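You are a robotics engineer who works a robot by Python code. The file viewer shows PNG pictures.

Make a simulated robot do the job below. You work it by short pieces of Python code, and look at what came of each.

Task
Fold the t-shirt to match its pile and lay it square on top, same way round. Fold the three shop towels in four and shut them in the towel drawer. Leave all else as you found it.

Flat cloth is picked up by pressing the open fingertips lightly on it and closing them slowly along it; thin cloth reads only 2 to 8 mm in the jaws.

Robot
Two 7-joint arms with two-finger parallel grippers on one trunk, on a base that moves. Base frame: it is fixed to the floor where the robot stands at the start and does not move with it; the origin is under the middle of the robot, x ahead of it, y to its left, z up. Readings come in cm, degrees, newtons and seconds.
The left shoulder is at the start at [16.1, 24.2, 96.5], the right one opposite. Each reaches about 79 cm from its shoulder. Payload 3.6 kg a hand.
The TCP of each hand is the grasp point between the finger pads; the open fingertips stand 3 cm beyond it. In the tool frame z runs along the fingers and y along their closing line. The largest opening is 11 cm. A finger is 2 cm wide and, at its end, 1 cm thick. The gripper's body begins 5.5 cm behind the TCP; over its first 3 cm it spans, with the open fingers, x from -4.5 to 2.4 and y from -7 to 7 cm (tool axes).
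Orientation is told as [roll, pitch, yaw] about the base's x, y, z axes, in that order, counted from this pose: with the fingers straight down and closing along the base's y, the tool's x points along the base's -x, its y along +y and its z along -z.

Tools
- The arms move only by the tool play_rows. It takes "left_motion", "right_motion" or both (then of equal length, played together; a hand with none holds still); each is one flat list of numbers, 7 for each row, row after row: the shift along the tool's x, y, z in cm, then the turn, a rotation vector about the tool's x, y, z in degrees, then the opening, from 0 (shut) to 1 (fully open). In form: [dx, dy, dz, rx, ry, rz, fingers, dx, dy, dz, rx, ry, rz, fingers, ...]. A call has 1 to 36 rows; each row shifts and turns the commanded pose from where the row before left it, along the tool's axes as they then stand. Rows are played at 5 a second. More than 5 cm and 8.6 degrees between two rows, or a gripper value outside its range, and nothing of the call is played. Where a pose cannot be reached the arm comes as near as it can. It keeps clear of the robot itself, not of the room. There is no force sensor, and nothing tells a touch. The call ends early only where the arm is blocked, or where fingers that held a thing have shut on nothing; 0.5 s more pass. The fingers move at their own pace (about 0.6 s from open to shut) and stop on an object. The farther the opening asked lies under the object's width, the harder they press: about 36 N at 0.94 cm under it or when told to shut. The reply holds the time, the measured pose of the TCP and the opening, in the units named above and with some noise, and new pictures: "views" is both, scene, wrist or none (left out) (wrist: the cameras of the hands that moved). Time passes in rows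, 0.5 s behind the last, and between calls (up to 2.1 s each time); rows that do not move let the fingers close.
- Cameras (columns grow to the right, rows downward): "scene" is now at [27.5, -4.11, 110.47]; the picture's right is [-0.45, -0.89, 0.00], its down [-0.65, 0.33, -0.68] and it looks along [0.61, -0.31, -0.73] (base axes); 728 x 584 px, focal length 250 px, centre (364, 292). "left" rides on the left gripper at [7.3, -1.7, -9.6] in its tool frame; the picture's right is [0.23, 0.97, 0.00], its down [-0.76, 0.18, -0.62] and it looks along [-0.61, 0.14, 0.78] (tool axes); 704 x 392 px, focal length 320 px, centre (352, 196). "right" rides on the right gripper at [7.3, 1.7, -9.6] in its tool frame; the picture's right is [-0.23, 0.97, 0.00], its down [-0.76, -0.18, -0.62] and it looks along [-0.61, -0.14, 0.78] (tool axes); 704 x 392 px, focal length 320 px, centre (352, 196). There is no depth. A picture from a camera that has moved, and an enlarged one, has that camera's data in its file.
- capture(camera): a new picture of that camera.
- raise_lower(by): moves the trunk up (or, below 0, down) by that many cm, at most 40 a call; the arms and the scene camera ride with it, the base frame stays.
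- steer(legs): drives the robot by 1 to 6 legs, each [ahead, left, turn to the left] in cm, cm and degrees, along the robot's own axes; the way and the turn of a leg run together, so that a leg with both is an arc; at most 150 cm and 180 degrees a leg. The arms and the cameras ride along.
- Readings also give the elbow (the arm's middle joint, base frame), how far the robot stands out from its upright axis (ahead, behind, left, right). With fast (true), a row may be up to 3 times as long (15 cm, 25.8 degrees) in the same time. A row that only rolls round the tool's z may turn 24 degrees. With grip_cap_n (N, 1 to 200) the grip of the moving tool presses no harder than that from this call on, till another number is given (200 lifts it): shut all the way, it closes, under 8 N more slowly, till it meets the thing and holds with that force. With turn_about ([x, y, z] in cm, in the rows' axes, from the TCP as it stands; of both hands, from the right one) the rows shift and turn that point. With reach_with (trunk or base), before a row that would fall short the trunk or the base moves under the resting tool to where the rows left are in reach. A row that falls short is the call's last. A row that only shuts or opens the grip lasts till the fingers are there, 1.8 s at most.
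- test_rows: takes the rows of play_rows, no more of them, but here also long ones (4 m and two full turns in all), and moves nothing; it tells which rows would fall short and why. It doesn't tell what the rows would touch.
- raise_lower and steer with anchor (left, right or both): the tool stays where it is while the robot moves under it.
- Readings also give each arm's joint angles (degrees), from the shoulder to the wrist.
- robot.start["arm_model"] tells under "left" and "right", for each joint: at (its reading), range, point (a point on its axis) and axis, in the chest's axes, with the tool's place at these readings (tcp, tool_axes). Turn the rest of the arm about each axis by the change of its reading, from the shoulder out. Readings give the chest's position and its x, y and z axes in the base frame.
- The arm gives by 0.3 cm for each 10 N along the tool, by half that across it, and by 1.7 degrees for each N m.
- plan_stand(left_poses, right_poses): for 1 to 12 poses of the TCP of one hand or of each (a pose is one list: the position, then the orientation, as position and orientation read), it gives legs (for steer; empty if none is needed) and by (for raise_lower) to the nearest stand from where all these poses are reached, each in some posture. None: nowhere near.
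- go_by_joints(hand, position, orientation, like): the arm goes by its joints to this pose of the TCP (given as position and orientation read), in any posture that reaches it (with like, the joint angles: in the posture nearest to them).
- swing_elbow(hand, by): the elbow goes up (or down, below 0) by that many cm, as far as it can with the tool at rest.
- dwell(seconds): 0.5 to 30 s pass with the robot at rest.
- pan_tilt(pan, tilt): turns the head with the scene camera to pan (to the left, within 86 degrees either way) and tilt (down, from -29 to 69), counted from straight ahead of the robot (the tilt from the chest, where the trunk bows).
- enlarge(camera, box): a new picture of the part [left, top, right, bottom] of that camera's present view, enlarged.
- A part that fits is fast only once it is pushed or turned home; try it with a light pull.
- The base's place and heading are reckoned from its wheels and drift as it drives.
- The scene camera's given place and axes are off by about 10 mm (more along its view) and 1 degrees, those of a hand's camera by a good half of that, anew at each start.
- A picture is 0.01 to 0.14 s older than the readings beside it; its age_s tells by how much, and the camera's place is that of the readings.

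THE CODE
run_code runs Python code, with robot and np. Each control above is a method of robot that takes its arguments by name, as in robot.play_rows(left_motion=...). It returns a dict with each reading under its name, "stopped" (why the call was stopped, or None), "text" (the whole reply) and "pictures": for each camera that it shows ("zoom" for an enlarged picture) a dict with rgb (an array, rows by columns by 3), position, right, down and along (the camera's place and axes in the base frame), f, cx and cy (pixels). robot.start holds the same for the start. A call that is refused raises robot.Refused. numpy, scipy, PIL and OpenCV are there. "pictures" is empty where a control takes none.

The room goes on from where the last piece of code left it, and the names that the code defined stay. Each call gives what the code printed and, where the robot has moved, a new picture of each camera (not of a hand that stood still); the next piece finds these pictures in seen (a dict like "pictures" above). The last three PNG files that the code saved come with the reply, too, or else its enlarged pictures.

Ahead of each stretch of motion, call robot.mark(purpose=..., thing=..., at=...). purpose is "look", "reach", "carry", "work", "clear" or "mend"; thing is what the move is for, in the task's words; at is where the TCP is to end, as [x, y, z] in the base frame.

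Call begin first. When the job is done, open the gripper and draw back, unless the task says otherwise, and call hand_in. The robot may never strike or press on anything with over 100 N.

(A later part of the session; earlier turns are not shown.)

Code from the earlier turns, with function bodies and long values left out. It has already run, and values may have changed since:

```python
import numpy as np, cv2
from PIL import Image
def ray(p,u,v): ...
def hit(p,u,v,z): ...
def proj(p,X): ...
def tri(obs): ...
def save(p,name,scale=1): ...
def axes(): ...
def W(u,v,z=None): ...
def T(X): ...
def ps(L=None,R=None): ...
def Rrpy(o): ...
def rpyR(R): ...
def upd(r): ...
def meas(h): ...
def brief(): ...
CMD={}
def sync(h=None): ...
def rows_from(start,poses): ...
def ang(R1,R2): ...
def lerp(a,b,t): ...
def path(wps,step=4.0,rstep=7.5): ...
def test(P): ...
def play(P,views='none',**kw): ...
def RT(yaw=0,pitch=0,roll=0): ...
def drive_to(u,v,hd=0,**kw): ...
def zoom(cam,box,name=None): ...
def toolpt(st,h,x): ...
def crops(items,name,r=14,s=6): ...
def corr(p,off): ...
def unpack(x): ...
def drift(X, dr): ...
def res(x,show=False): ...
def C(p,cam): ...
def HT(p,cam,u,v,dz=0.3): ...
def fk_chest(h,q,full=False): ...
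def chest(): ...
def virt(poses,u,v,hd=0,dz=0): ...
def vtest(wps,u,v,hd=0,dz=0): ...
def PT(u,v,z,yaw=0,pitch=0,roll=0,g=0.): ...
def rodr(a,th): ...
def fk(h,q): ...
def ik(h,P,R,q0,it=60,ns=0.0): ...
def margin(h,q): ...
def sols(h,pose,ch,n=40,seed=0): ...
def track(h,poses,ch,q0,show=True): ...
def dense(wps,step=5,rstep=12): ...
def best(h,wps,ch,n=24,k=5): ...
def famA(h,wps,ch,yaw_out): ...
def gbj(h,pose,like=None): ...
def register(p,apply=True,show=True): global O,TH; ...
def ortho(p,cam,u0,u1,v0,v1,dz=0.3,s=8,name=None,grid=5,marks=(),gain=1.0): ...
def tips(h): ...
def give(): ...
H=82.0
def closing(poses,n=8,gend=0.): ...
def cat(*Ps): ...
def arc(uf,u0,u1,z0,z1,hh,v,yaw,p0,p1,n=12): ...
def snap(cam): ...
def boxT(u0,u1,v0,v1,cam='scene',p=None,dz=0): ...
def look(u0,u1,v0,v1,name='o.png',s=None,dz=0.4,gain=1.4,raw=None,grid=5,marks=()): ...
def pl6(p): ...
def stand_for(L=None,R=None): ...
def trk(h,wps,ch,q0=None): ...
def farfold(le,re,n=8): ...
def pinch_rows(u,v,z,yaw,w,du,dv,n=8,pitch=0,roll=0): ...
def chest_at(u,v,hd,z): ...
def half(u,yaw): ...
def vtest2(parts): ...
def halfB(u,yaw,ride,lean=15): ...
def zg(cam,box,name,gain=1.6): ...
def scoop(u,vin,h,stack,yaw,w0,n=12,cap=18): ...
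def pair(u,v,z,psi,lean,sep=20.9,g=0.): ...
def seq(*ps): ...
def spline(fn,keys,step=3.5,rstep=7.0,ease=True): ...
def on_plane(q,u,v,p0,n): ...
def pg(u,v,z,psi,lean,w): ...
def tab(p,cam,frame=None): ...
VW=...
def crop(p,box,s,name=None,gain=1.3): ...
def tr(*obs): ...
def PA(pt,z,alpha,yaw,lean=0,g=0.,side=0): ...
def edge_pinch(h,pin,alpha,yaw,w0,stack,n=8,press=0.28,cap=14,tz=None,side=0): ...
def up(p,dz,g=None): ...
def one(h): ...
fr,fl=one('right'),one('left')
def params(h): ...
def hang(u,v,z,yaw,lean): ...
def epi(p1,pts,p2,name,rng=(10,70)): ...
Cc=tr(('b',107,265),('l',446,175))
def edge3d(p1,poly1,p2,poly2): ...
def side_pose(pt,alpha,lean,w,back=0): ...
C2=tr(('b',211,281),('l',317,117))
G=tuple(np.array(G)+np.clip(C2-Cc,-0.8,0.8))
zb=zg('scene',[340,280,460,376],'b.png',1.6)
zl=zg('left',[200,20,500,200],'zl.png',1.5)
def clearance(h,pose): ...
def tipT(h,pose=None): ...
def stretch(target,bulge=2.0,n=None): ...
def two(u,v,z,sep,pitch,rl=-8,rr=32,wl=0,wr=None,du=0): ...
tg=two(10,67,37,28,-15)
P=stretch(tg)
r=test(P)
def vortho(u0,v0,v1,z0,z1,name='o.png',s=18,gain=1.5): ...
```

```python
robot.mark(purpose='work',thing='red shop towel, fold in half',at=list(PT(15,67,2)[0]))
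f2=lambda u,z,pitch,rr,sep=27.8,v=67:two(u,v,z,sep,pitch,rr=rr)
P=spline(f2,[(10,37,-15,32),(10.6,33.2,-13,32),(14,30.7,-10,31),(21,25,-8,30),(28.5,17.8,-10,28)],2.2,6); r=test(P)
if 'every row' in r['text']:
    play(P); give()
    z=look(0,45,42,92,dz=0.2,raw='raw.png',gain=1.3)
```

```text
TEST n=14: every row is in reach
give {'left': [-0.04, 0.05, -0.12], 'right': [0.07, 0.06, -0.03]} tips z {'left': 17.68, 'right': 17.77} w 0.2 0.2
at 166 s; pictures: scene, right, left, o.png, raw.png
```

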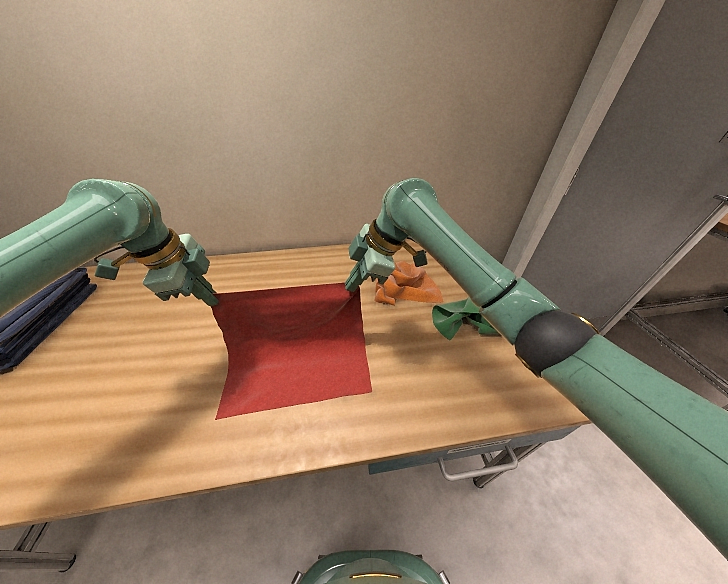

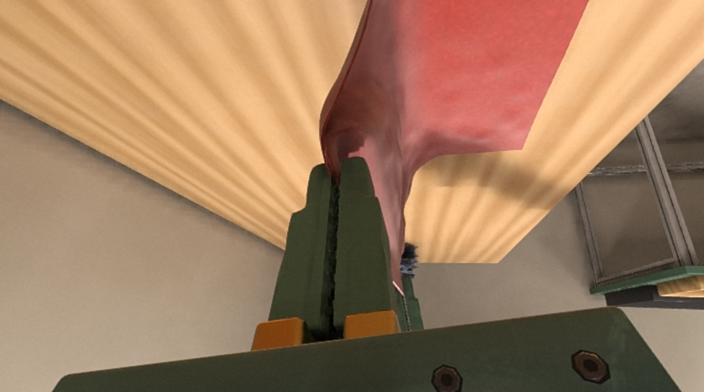

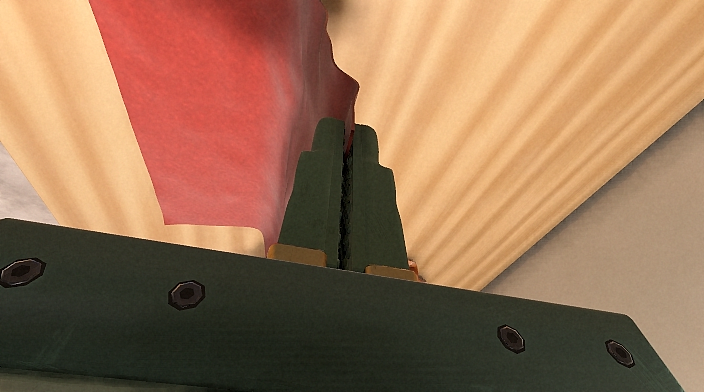

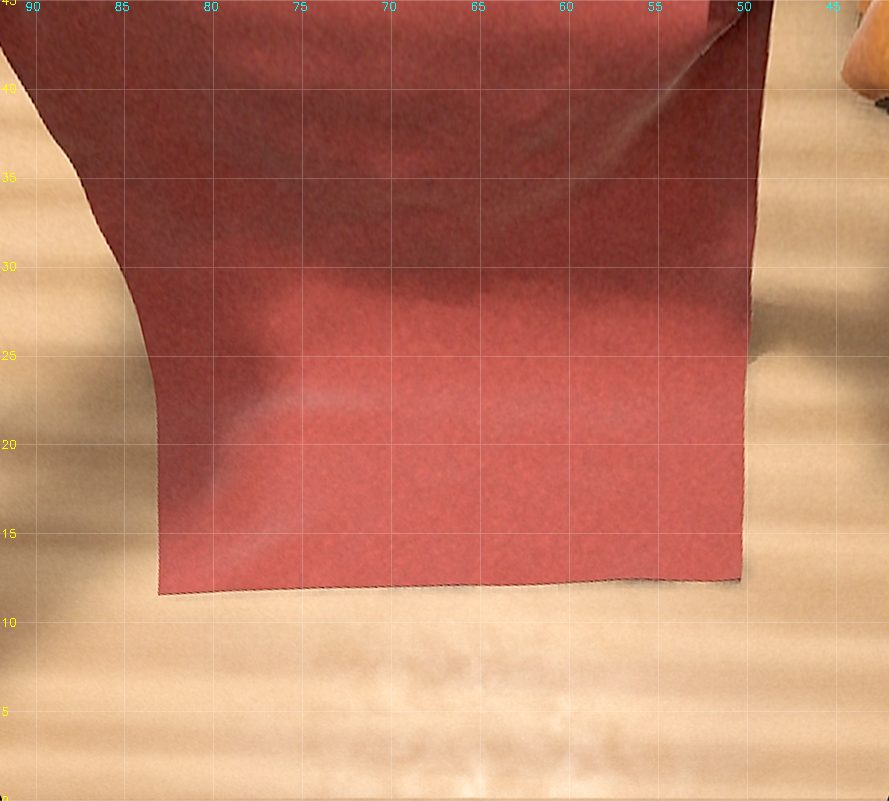

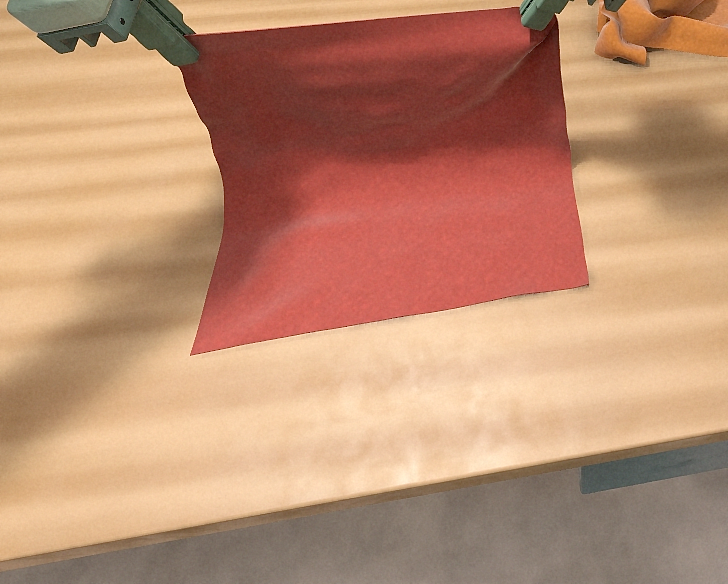

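```python
f3=lambda u,z,pitch,rr,du:two(u,67.0,z,27.8,pitch,rr=rr,du=du)
P=spline(f3,[(28.5,17.8,-10,28,0),(27.3,14.8,-15,27,-.2),(22,11.5,-28,24,-.5),(16.6,6.3,-42,21,-.7),(13.9,2.2,-50,20,-.8)],2.2,6); r=test(P)
if 'every row' in r['text']:
    play(P); give()
    z=look(0,40,42,92,dz=0.3,raw='raw.png',gain=1.3)
```

```text
TEST n=13: every row is in reach
give {'left': [-0.01, 0.02, 0.05], 'right': [0.03, 0.21, 0.09]} tips z {'left': 2.24, 'right': 2.3} w 0.2 0.2
at 169 s; pictures: scene, right, left, o.png, raw.png
```

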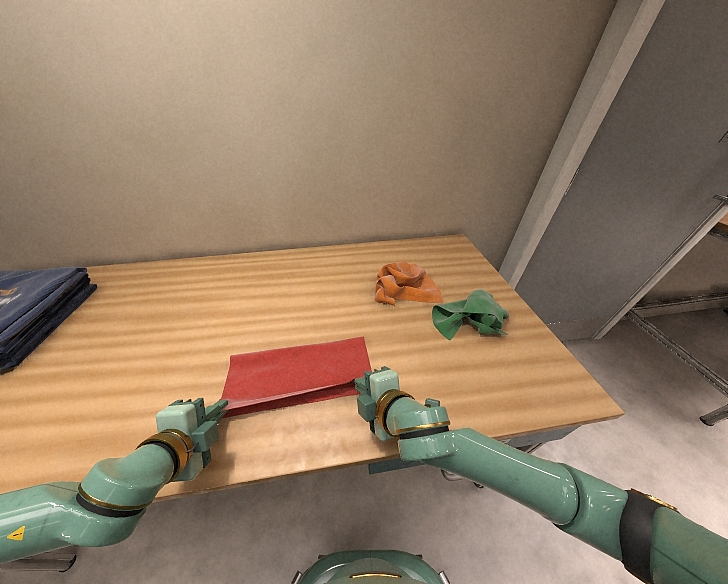

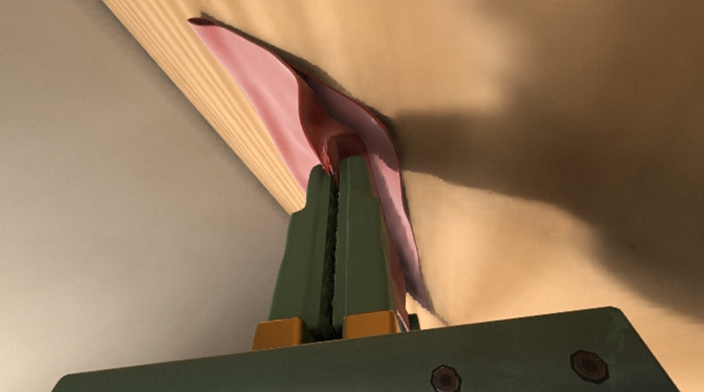

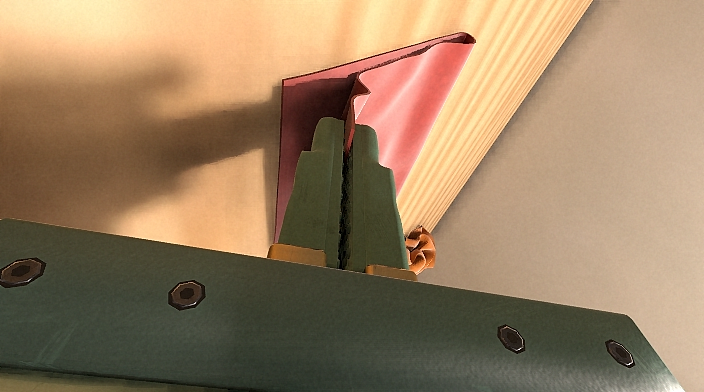

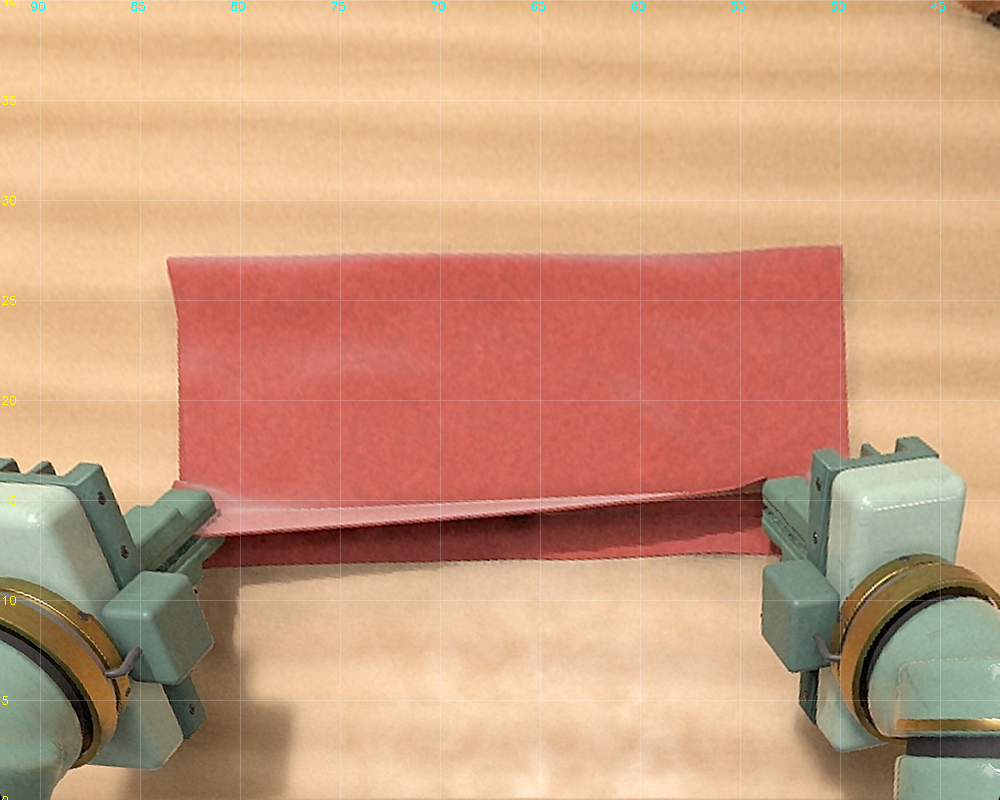

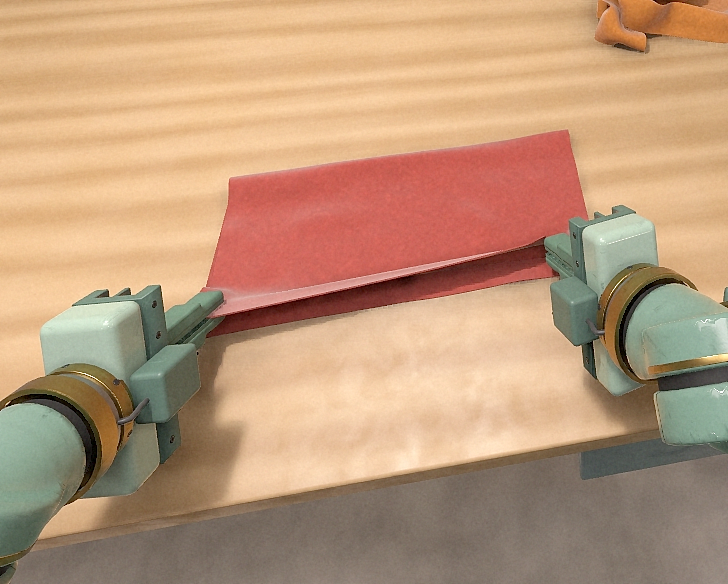

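```python
robot.mark(purpose='clear',thing='red shop towel',at=list(PT(9,67,12)[0]))
f4=lambda u,z,pitch,rr,sep,w,du=-.8:two(u,67.0,z,sep,pitch,rr=rr,du=du,wl=w)
P=cat(seq(f4(14.2,2.2,-50,20,27.8,1.2),f4(14.1,2.3,-50,20,27.9,2.0),f4(13.9,2.3,-50,20,28,2.0)),spline(f4,[(13.9,2.3,-50,20,28,2),(10,2.4,-42,18,30,2),(8,5,-32,14,32,2.5),(9,13,-15,8,34,4)],2.2,6)); r=test(P)
if 'every row' in r['text']:
    play(P); give()
    z=look(0,40,42,92,dz=0.3,raw='raw.png',gain=1.3)
```

```text
TEST n=12: left hand would fall short: row 6, 7, 8, 9, 10, 11, 12 (row 6: joint 4 at its end (1 is at the shoulder); short by 1.0 cm and 3.0 degrees; the last pose is in reach with the trunk moved by 5.0 cm; with reach_with the robot looks for a place from which the rows are in reach)
at 169 s; pictures: scene
```

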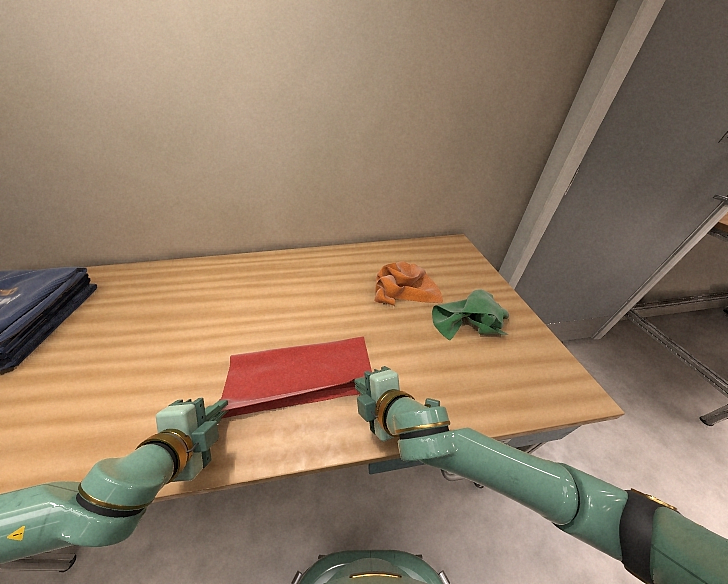

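```python
head=seq(f4(14.2,2.2,-50,20,27.8,1.2),f4(14.1,2.3,-50,20,27.9,2.0),f4(13.9,2.3,-50,20,28,2.0))
for keys in ([(13.9,2.3,-50,20,28,2),(10.5,2.3,-33,18,31,2),(9,4.5,-18,14,35,2.5),(11,13,-5,8,38,4)],[(13.9,2.3,-50,20,28,2),(11,2.3,-28,18,33,2),(10,4.5,-12,14,38,2.5),(13,13,0,8,40,4)]):
    P=cat(head,spline(f4,keys,2.2,6.5)); r=test(P)
    if 'every row' in r['text']:
        play(P); give(); break
z=look(0,40,42,92,dz=0.3,raw='raw.png',gain=1.3)
```

```text
TEST n=14: every row is in reach
give {'left': [0.03, 0.06, 0.0], 'right': [0.03, 0.09, 0.03]} tips z {'left': 13.0, 'right': 13.03} w 3.89 4.12
at 172 s; pictures: scene, right, left, o.png, raw.png
```

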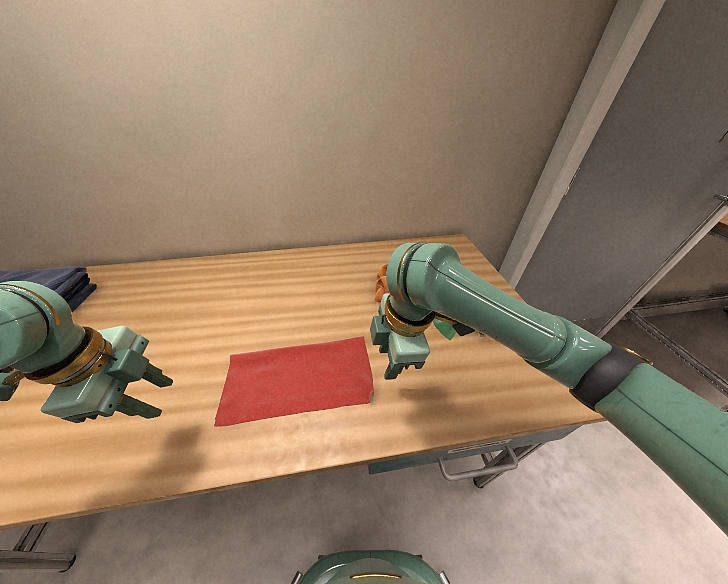

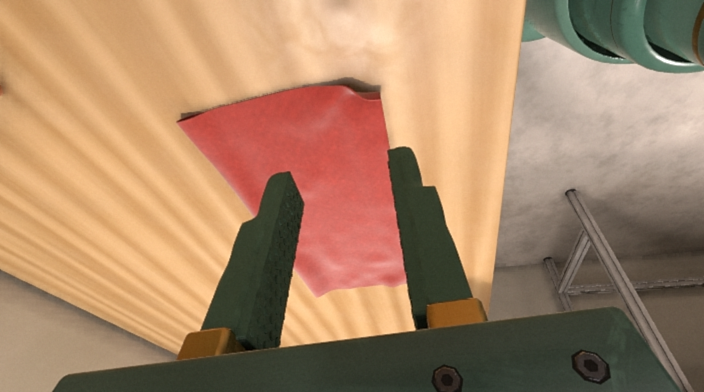

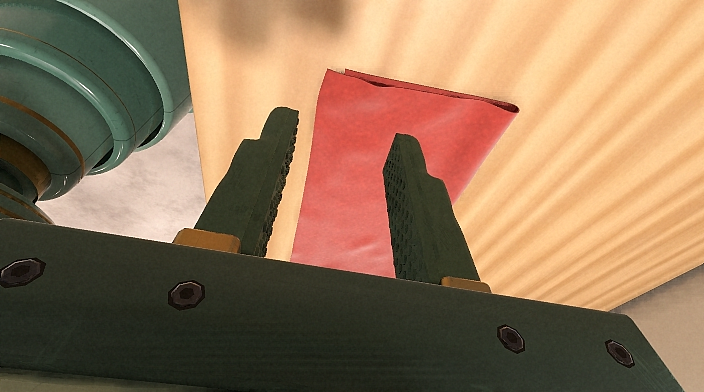

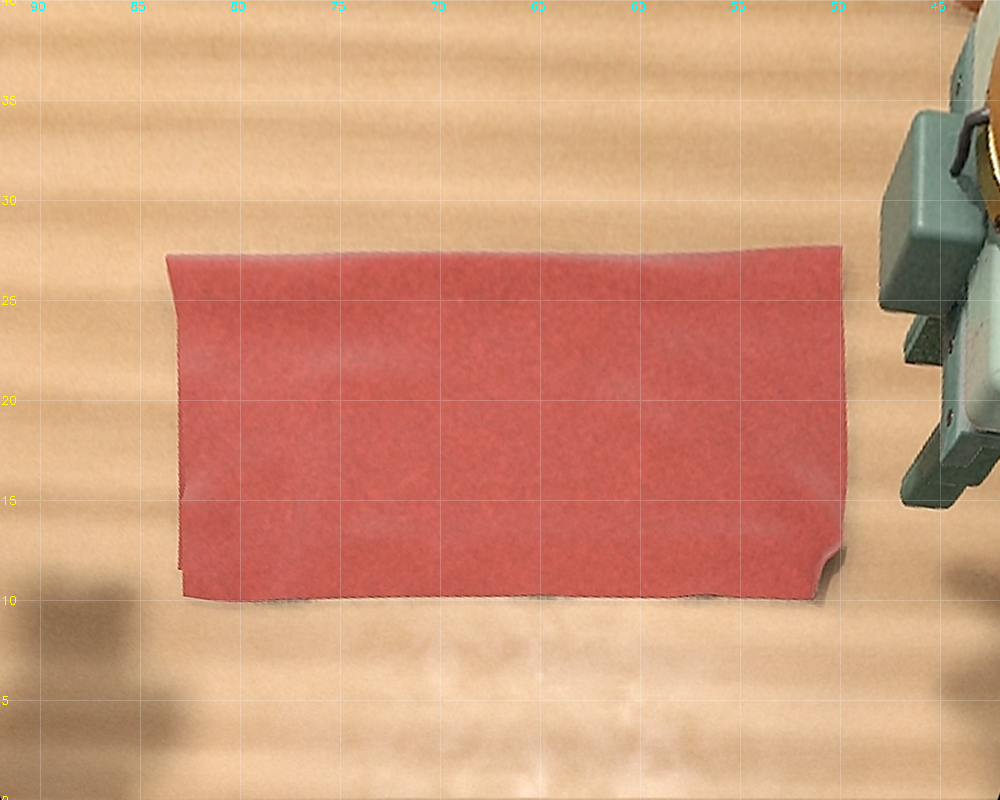

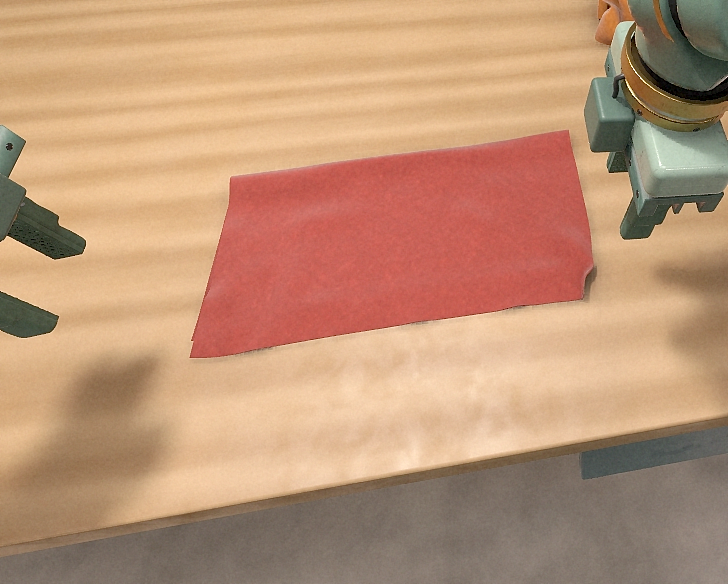

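```python
robot.mark(purpose='reach',thing='green shop towel, corner',at=list(PT(25.5,28,7)[0]))
r=drive_to(-30,34,0); print(r['stopped'])
s=snap('scene'); register(s); brief()
EP=edge_pinch('right',(27.25,29.1),214,124,4.2,0.13)
P=path({'right':[up(EP[0],7)]},3.5)
r=test(P)
if 'every row' in r['text']: play(P)
zr=zg('right',[170,10,530,210],'zr.png',1.4)
ortho(snap('right'),'right',16,38,18,40,dz=0.2,s=28,name='o.png',gain=1.4,grid=2,marks=tips('right'));
```

```text
None
reg [-0.18 -0.01  0.21] {'F': (49, -0.01), 'B': (62, 0.04), 'R': (16, -0.01)}
t 174.2 stopped None
left T [ 4.64 69.66 97.95] o [5.0, -8.0, -105.5] w 3.89 q [49.2, 89.9, -48.8, 133.9, 112.4, -89.8, -11.6] elb [-19.92  90.04 119.61]
right T [10.98 31.37 97.97] o [-5.1, -8.0, 76.1] w 4.12 q [64.0, 18.0, -59.5, 114.4, 116.5, -139.6, 35.3] elb [  3.08   3.28 104.41]
base [33.78, -3.21, -22.7] [-29.62  34.72] chest [-24.88  34.65 120.26] bow 7.7 travel [-31.6, 44.7] out [47.0, 31.0, 62.0, 38.0]
TEST n=5: every row is in reach
at 176 s; pictures: scene, right, left, zr.png, o.png
```

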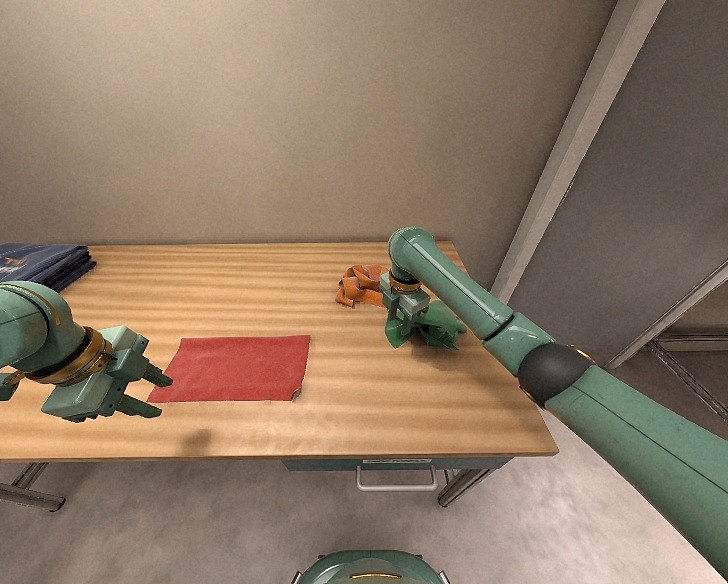

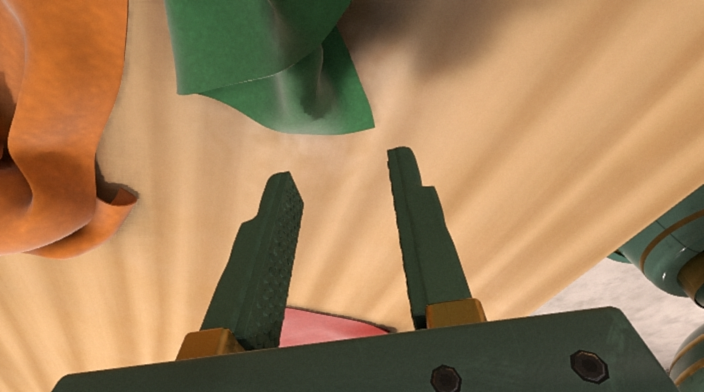

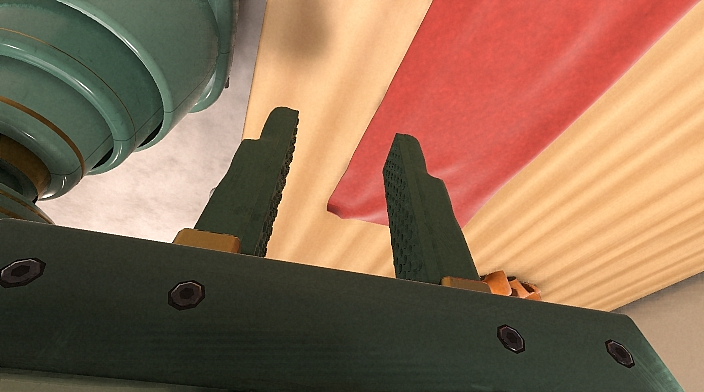

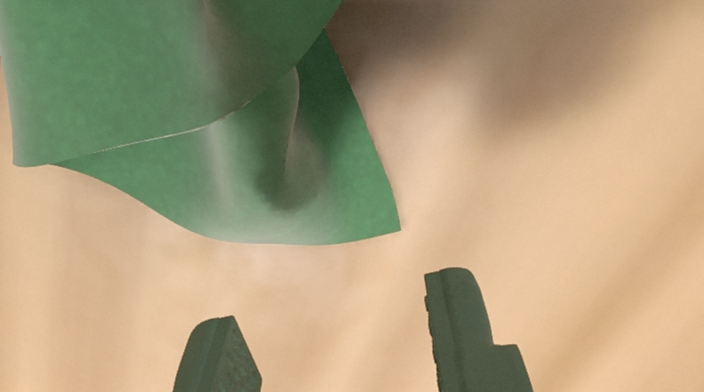

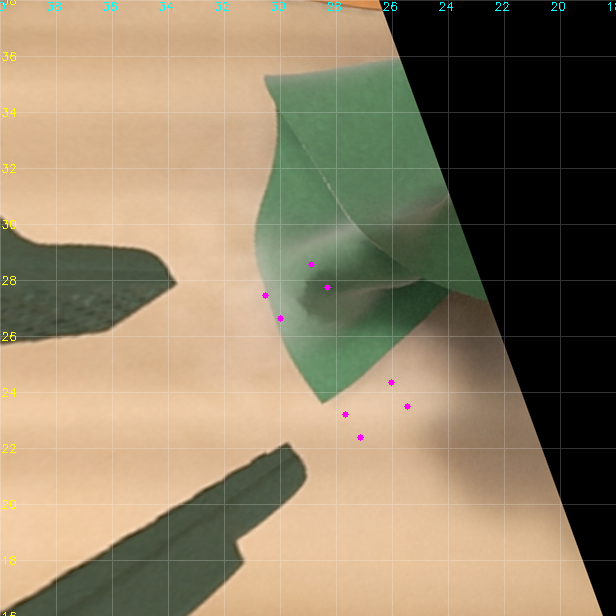

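```python
EP=edge_pinch('right',(27.4,29.2),209,119,4.3,0.13,tz=0.08)
P=path({'right':[up(EP[0],2.5),up(EP[0],0.9),EP[0]]},[2.5,1.2,.5])
play(P); give()
zr=zg('right',[190,50,510,228],'zr0.png',1.5)
robot.mark(purpose='work',thing='green shop towel, pick up by a corner',at=list(PT(14,26,47)[0]))
play({'right':EP[1:]}); give()
zr=zg('right',[190,50,510,228],'zr.png',1.5)
```

```text
give {'left': [-0.03, 0.12, 0.0], 'right': [0.03, 0.04, 0.36]} tips z {'left': 12.99, 'right': 0.23} w 3.89 4.38
ERR right [-0.2   0.04  0.5 ] 0.6
give {'left': [-0.1, 0.14, 0.03], 'right': [-0.2, 0.04, 0.5]} tips z {'left': 13.02, 'right': 0.38} w 3.89 0.84
at 180 s; pictures: scene, right, zr0.png, zr.png
```

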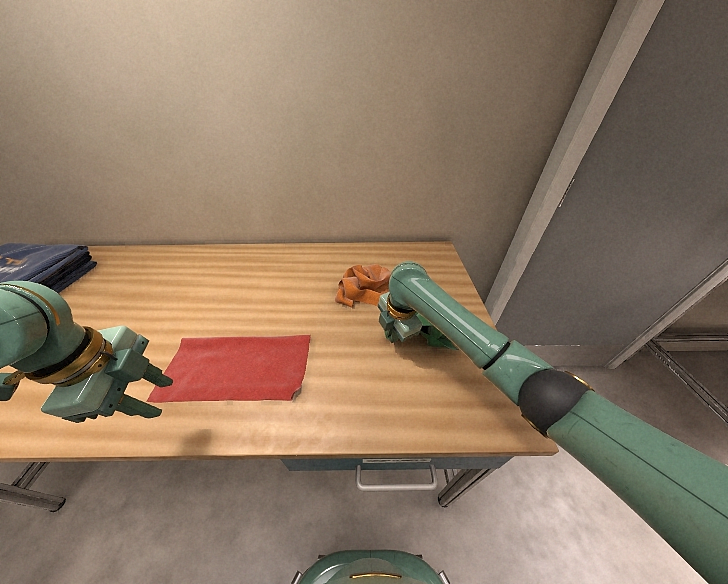

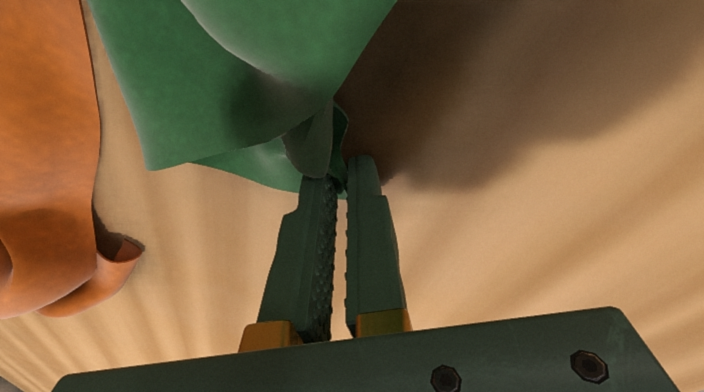

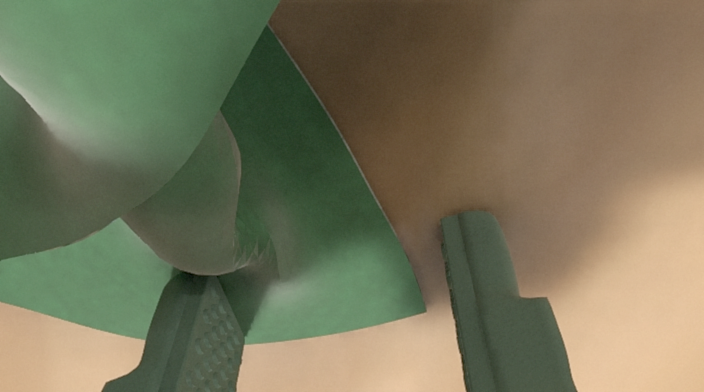

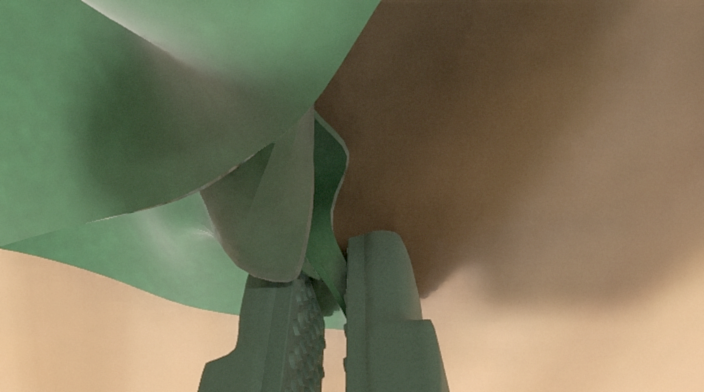

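```python
k0=params('right'); print(np.round(k0,1))
P=spline(fr,[k0,(k0[0]-.3,k0[1],6,k0[3],k0[4],k0[5],0)],1.5,6); play(P); give()
zr=zg('right',[190,50,510,228],'zr.png',1.5)
```

```text
[ 27.2  29.1  -0.1 118.6  -9.4   5.2   0. ]
give {'left': [0.01, 0.13, -0.01], 'right': [0.03, 0.03, 0.05]} tips z {'left': 12.98, 'right': 6.05} w 3.89 0.81
at 182 s; pictures: scene, right, zr.png
```

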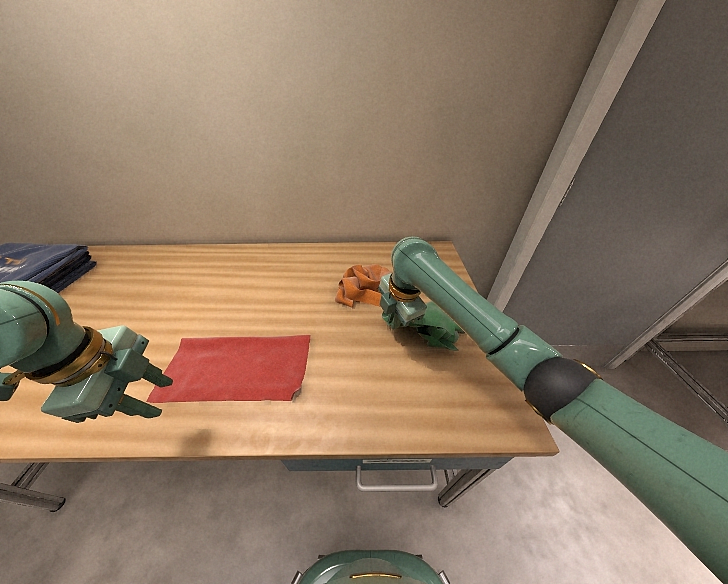

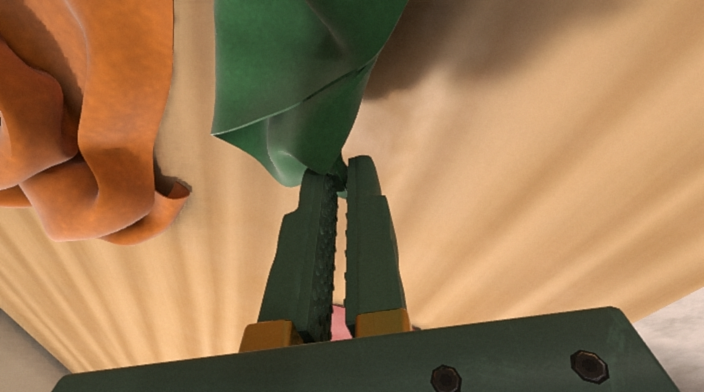

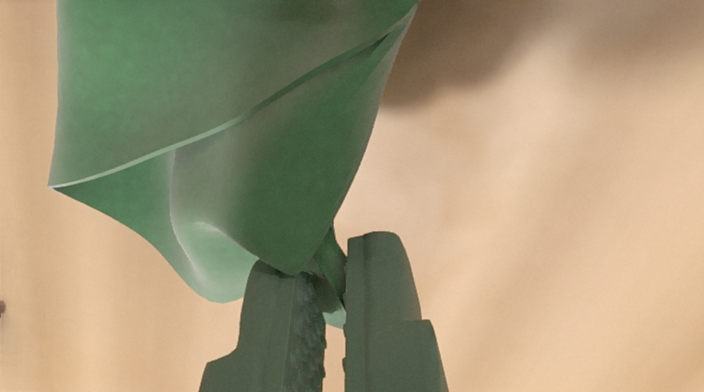

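```python
def both(*a): return {**fl(*a[:7]),**fr(*a[7:])}
kl=params('left'); kr=params('right')
P=spline(both,[kl+kr,(8,62,17,-86,-3,-28,5)+(23,27,26,119,-12,20,0),(14,50,19,-90,0,-55,6)+(15,28,47,120,-12,35,0)],3.5,6.5); r=test(P)
if 'every row' in r['text']:
    play(P); upd(robot.dwell(seconds=1.5)); give(); brief()
    za=zg('scene',[330,130,510,420],'a.png',1.5)
    zl=zg('left',[210,0,470,280],'zl.png',1.5)
```

```text
TEST n=14: every row is in reach
give {'left': [0.07, 0.08, 0.02], 'right': [0.01, 0.0, -0.02]} tips z {'left': 19.01, 'right': 46.97} w 6.09 0.75
t 187.1 stopped None
left T [ 14.03  52.56 102.74] o [-0.1, -54.9, -112.9] w 6.09 q [51.2, 59.3, -43.2, 111.7, 135.7, -78.0, -31.9] elb [ -9.2   84.68 108.68]
right T [ 14.5   26.29 131.38] o [-29.8, -22.3, 106.7] w 0.75 q [100.7, 25.7, -38.7, 98.4, 148.7, -132.3, 3.2] elb [  5.7   -1.38 123.79]
base [33.8, -3.17, -22.7] [-29.62  34.76] chest [-24.89  34.75 120.23] bow 7.7 travel [-31.6, 44.7] out [50.0, 31.0, 58.0, 44.0]
at 188 s; pictures: scene, right, left, a.png, zl.png
```

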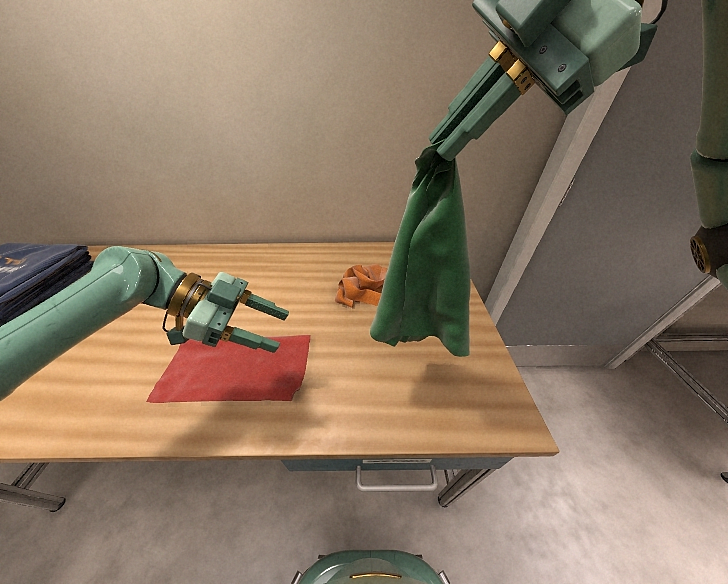

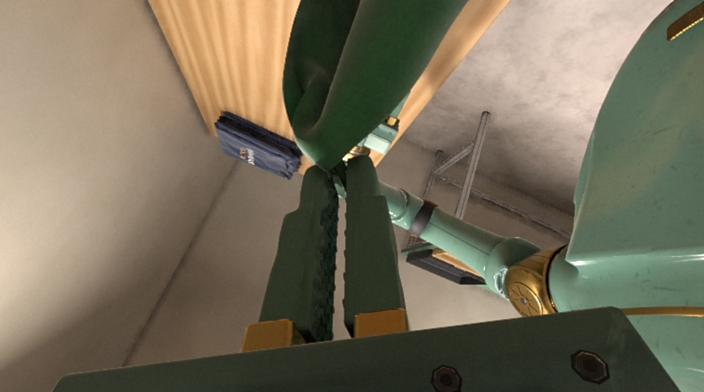

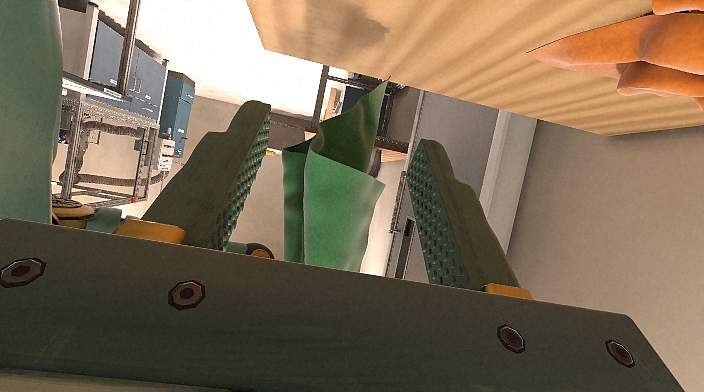

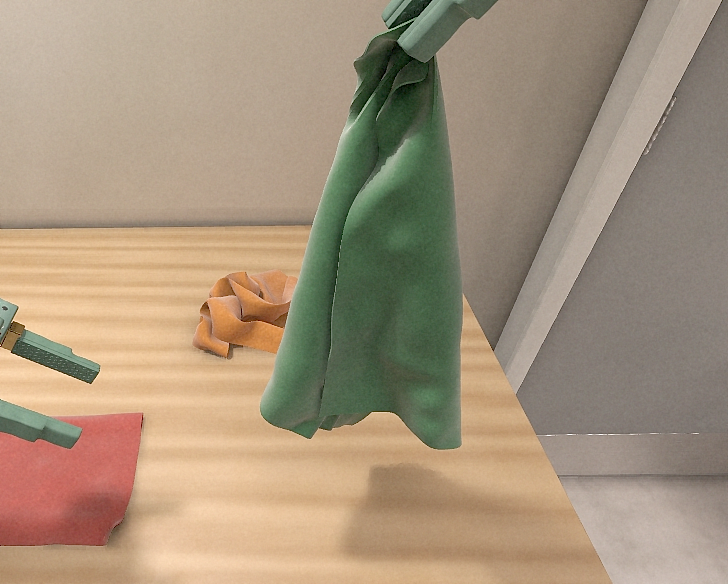

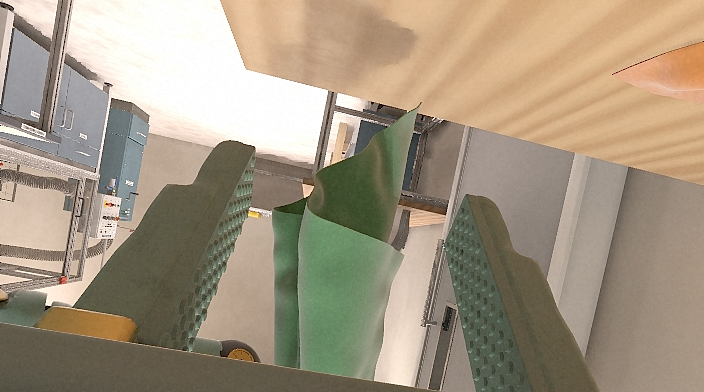

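```python
l1=tab(zg('left',[270,60,450,240],'zl.png',1.6),'left'); sb=tab(zg('scene',[355,280,465,368],'b.png',1.7),'scene'); zt=zg('scene',[385,120,485,220],'a.png',1.9)
p=tab(snap('left'),'left')
for d in (24,27,30,33): 
    X=p['position']+d*ray(p,386,185); print(d,X,proj(sb,X))
```

```text
24 [18.46 40.25 20.41] [-99.31 175.44]
27 [19.15 37.34 20.4 ] [  5.4  156.94]
30 [19.85 34.42 20.38] [107.86 138.83]
33 [20.54 31.5  20.37] [208.15 121.11]
at 192 s; pictures: zl.png, b.png, a.png
```

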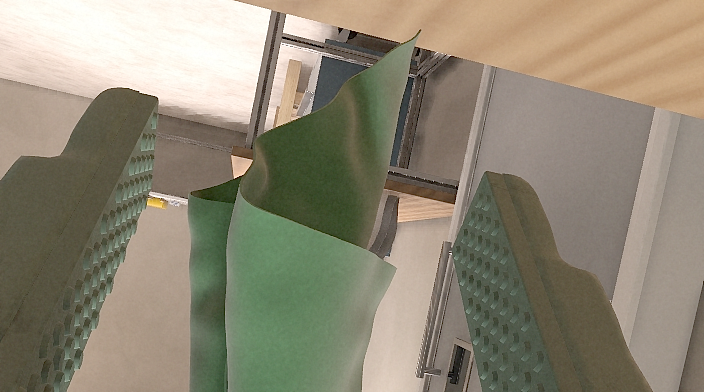

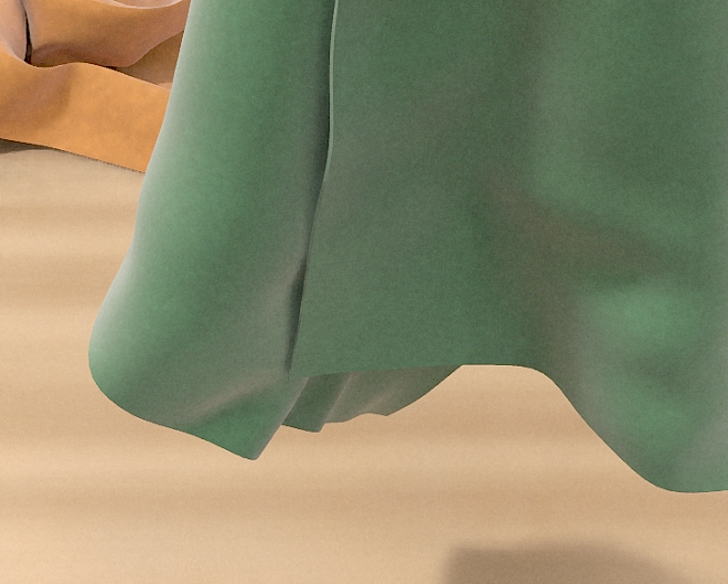

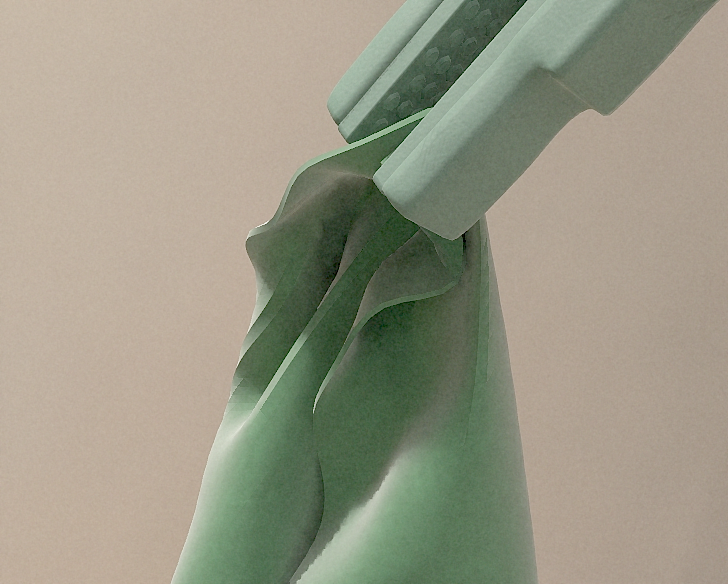

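```python
robot.mark(purpose='mend',thing='green shop towel, change the wad grip for two clean corners',at=list(PT(15,28,47)[0]))
k0=params('right'); P=spline(fr,[k0,(15,28,47,185,-12,35,0)],3.5,6.5); r=test(P)
if 'every row' in r['text']:
    play(P); upd(robot.dwell(seconds=1.5)); give()
    l1=tab(zg('left',[250,60,450,260],'zl.png',1.6),'left'); sb=tab(zg('scene',[355,270,475,366],'b.png',1.7),'scene')
```

```text
TEST n=12: every row is in reach
give {'left': [0.07, 0.08, 0.02], 'right': [0.02, -0.06, 0.04]} tips z {'left': 19.01, 'right': 47.04} w 6.09 0.32
at 196 s; pictures: scene, right, zl.png, b.png
```

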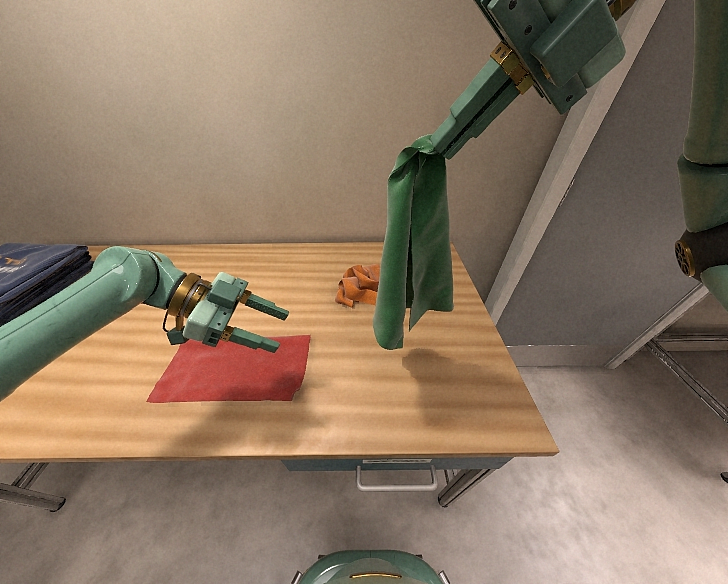

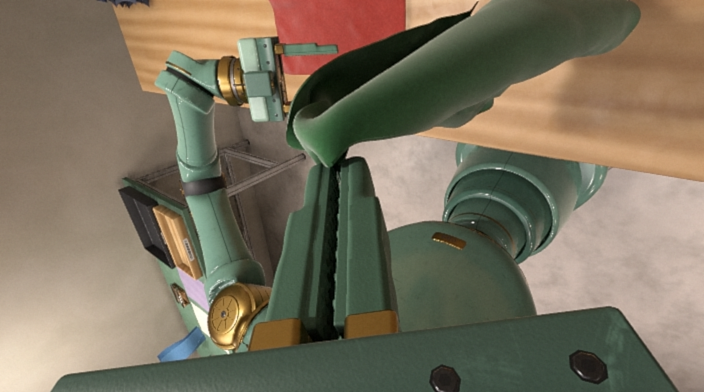

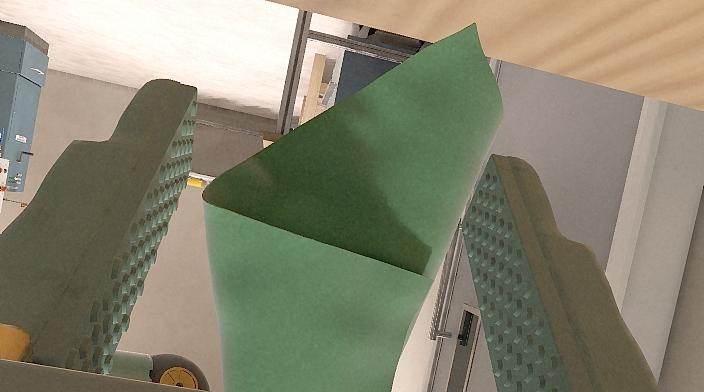

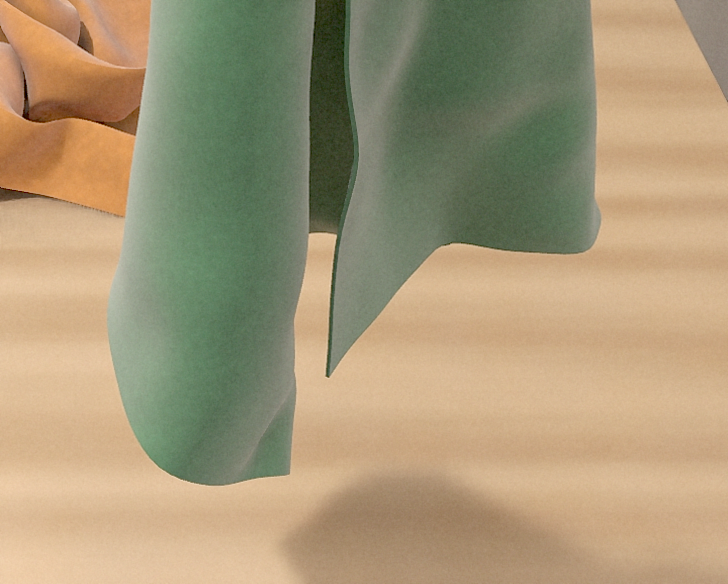

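```python
rr_=tab(zg('right',[380,0,660,156],'zr.png',1.9),'right'); r0=tab(snap('right'),'right')
Cc=tr((l1,432,279),(r0,477,3))
print(proj(sb,Cc))
print('near fold',edge3d(l1,[(204,195),(260,217),(330,243)],sb,[(108,320),(112,370),(135,440),(165,472),(210,485),(290,473)]))
print('A',tri([(sb,328,377),(r0,493,100)]))
zt=zg('scene',[375,110,475,210],'a.png',1.9)
```

```text
[21.72 30.92 22.07] [3.  1.9]
[209.23 106.89]
near fold [[ 9.21 32.21 20.03]
 [ 9.12 31.47 20.02]
 [12.1  34.17 20.56]]
A (array([12.79, 28.4 , 19.91]), [np.float64(7.82134035423423), np.float64(2.031371021917514)])
at 196 s; pictures: zr.png, a.png
```

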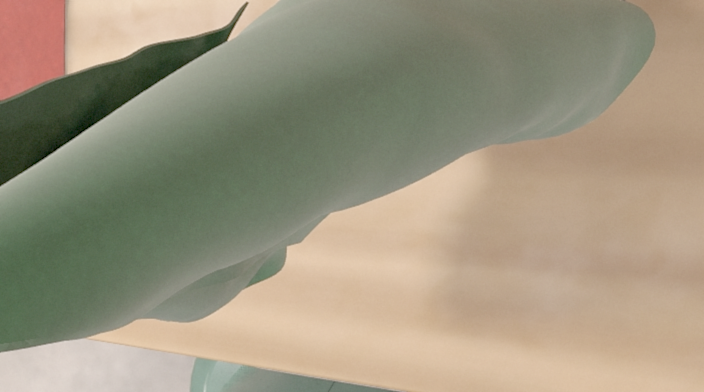

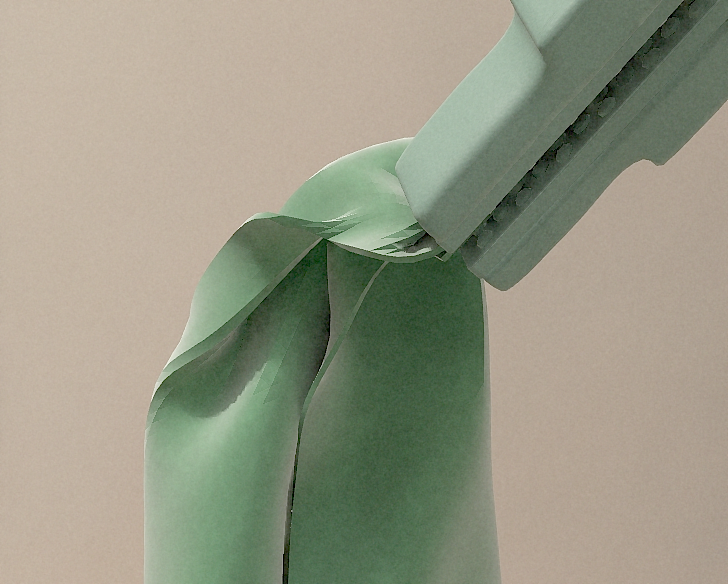

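```python
k0=params('right')
P=spline(fr,[k0,(13.5,33,41,175,-12,34,0),(12.5,30,35,165,-12,32,0),(12,21,27,140,-10,28,0),(12,14,20,120,-10,25,0)],2.6,6.5); r=test(P)
if 'every row' in r['text']:
    play(P); give()
    z=look(0,42,4,50,dz=0.2,raw='raw.png',gain=1.4)
```

```text
TEST n=66: right hand would fall short: row 13, 14, 15, 16, 17, 18, 19, 20, 21, 22, 23, 24, 25, 26, 27, 28 (row 13: joint 6, 7 at its end (1 is at the shoulder); short by 0.1 cm and 6.0 degrees; another posture of the arm reaches the last pose; with reach_with the robot looks for a place from which the rows are in reach)
at 196 s; pictures: scene
```

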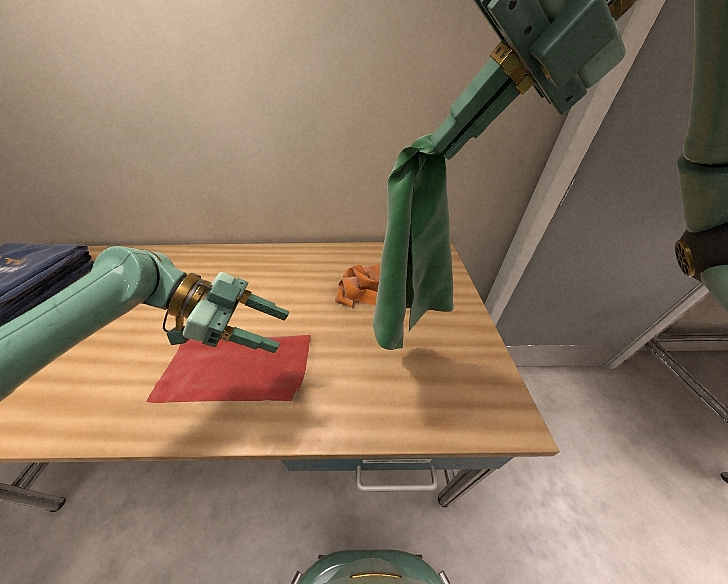

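```python
_params=params
def params(h,near=None):
    k=list(_params(h)); near=(90 if h=='right' else -90) if near is None else near
    k[3]=(k[3]-near+180)%360-180+near; return tuple(k)
k0=params('right')
P=spline(fr,[k0,(13.5,32,41,185,-12,34,0),(12.5,30,35.5,183,-12,32,0),(12,22,28,178,-10,28,0),(12,15,21,170,-10,25,0)],2.4,6.5); r=test(P)
if 'every row' in r['text']:
    play(P); give()
    z=look(0,42,4,50,dz=0.2,raw='raw.png',gain=1.4)
```

```text
TEST n=16: every row is in reach
give {'left': [0.08, 0.08, 0.01], 'right': [0.04, -0.09, 0.05]} tips z {'left': 19.0, 'right': 21.05} w 6.09 0.29
at 200 s; pictures: scene, right, o.png, raw.png
```

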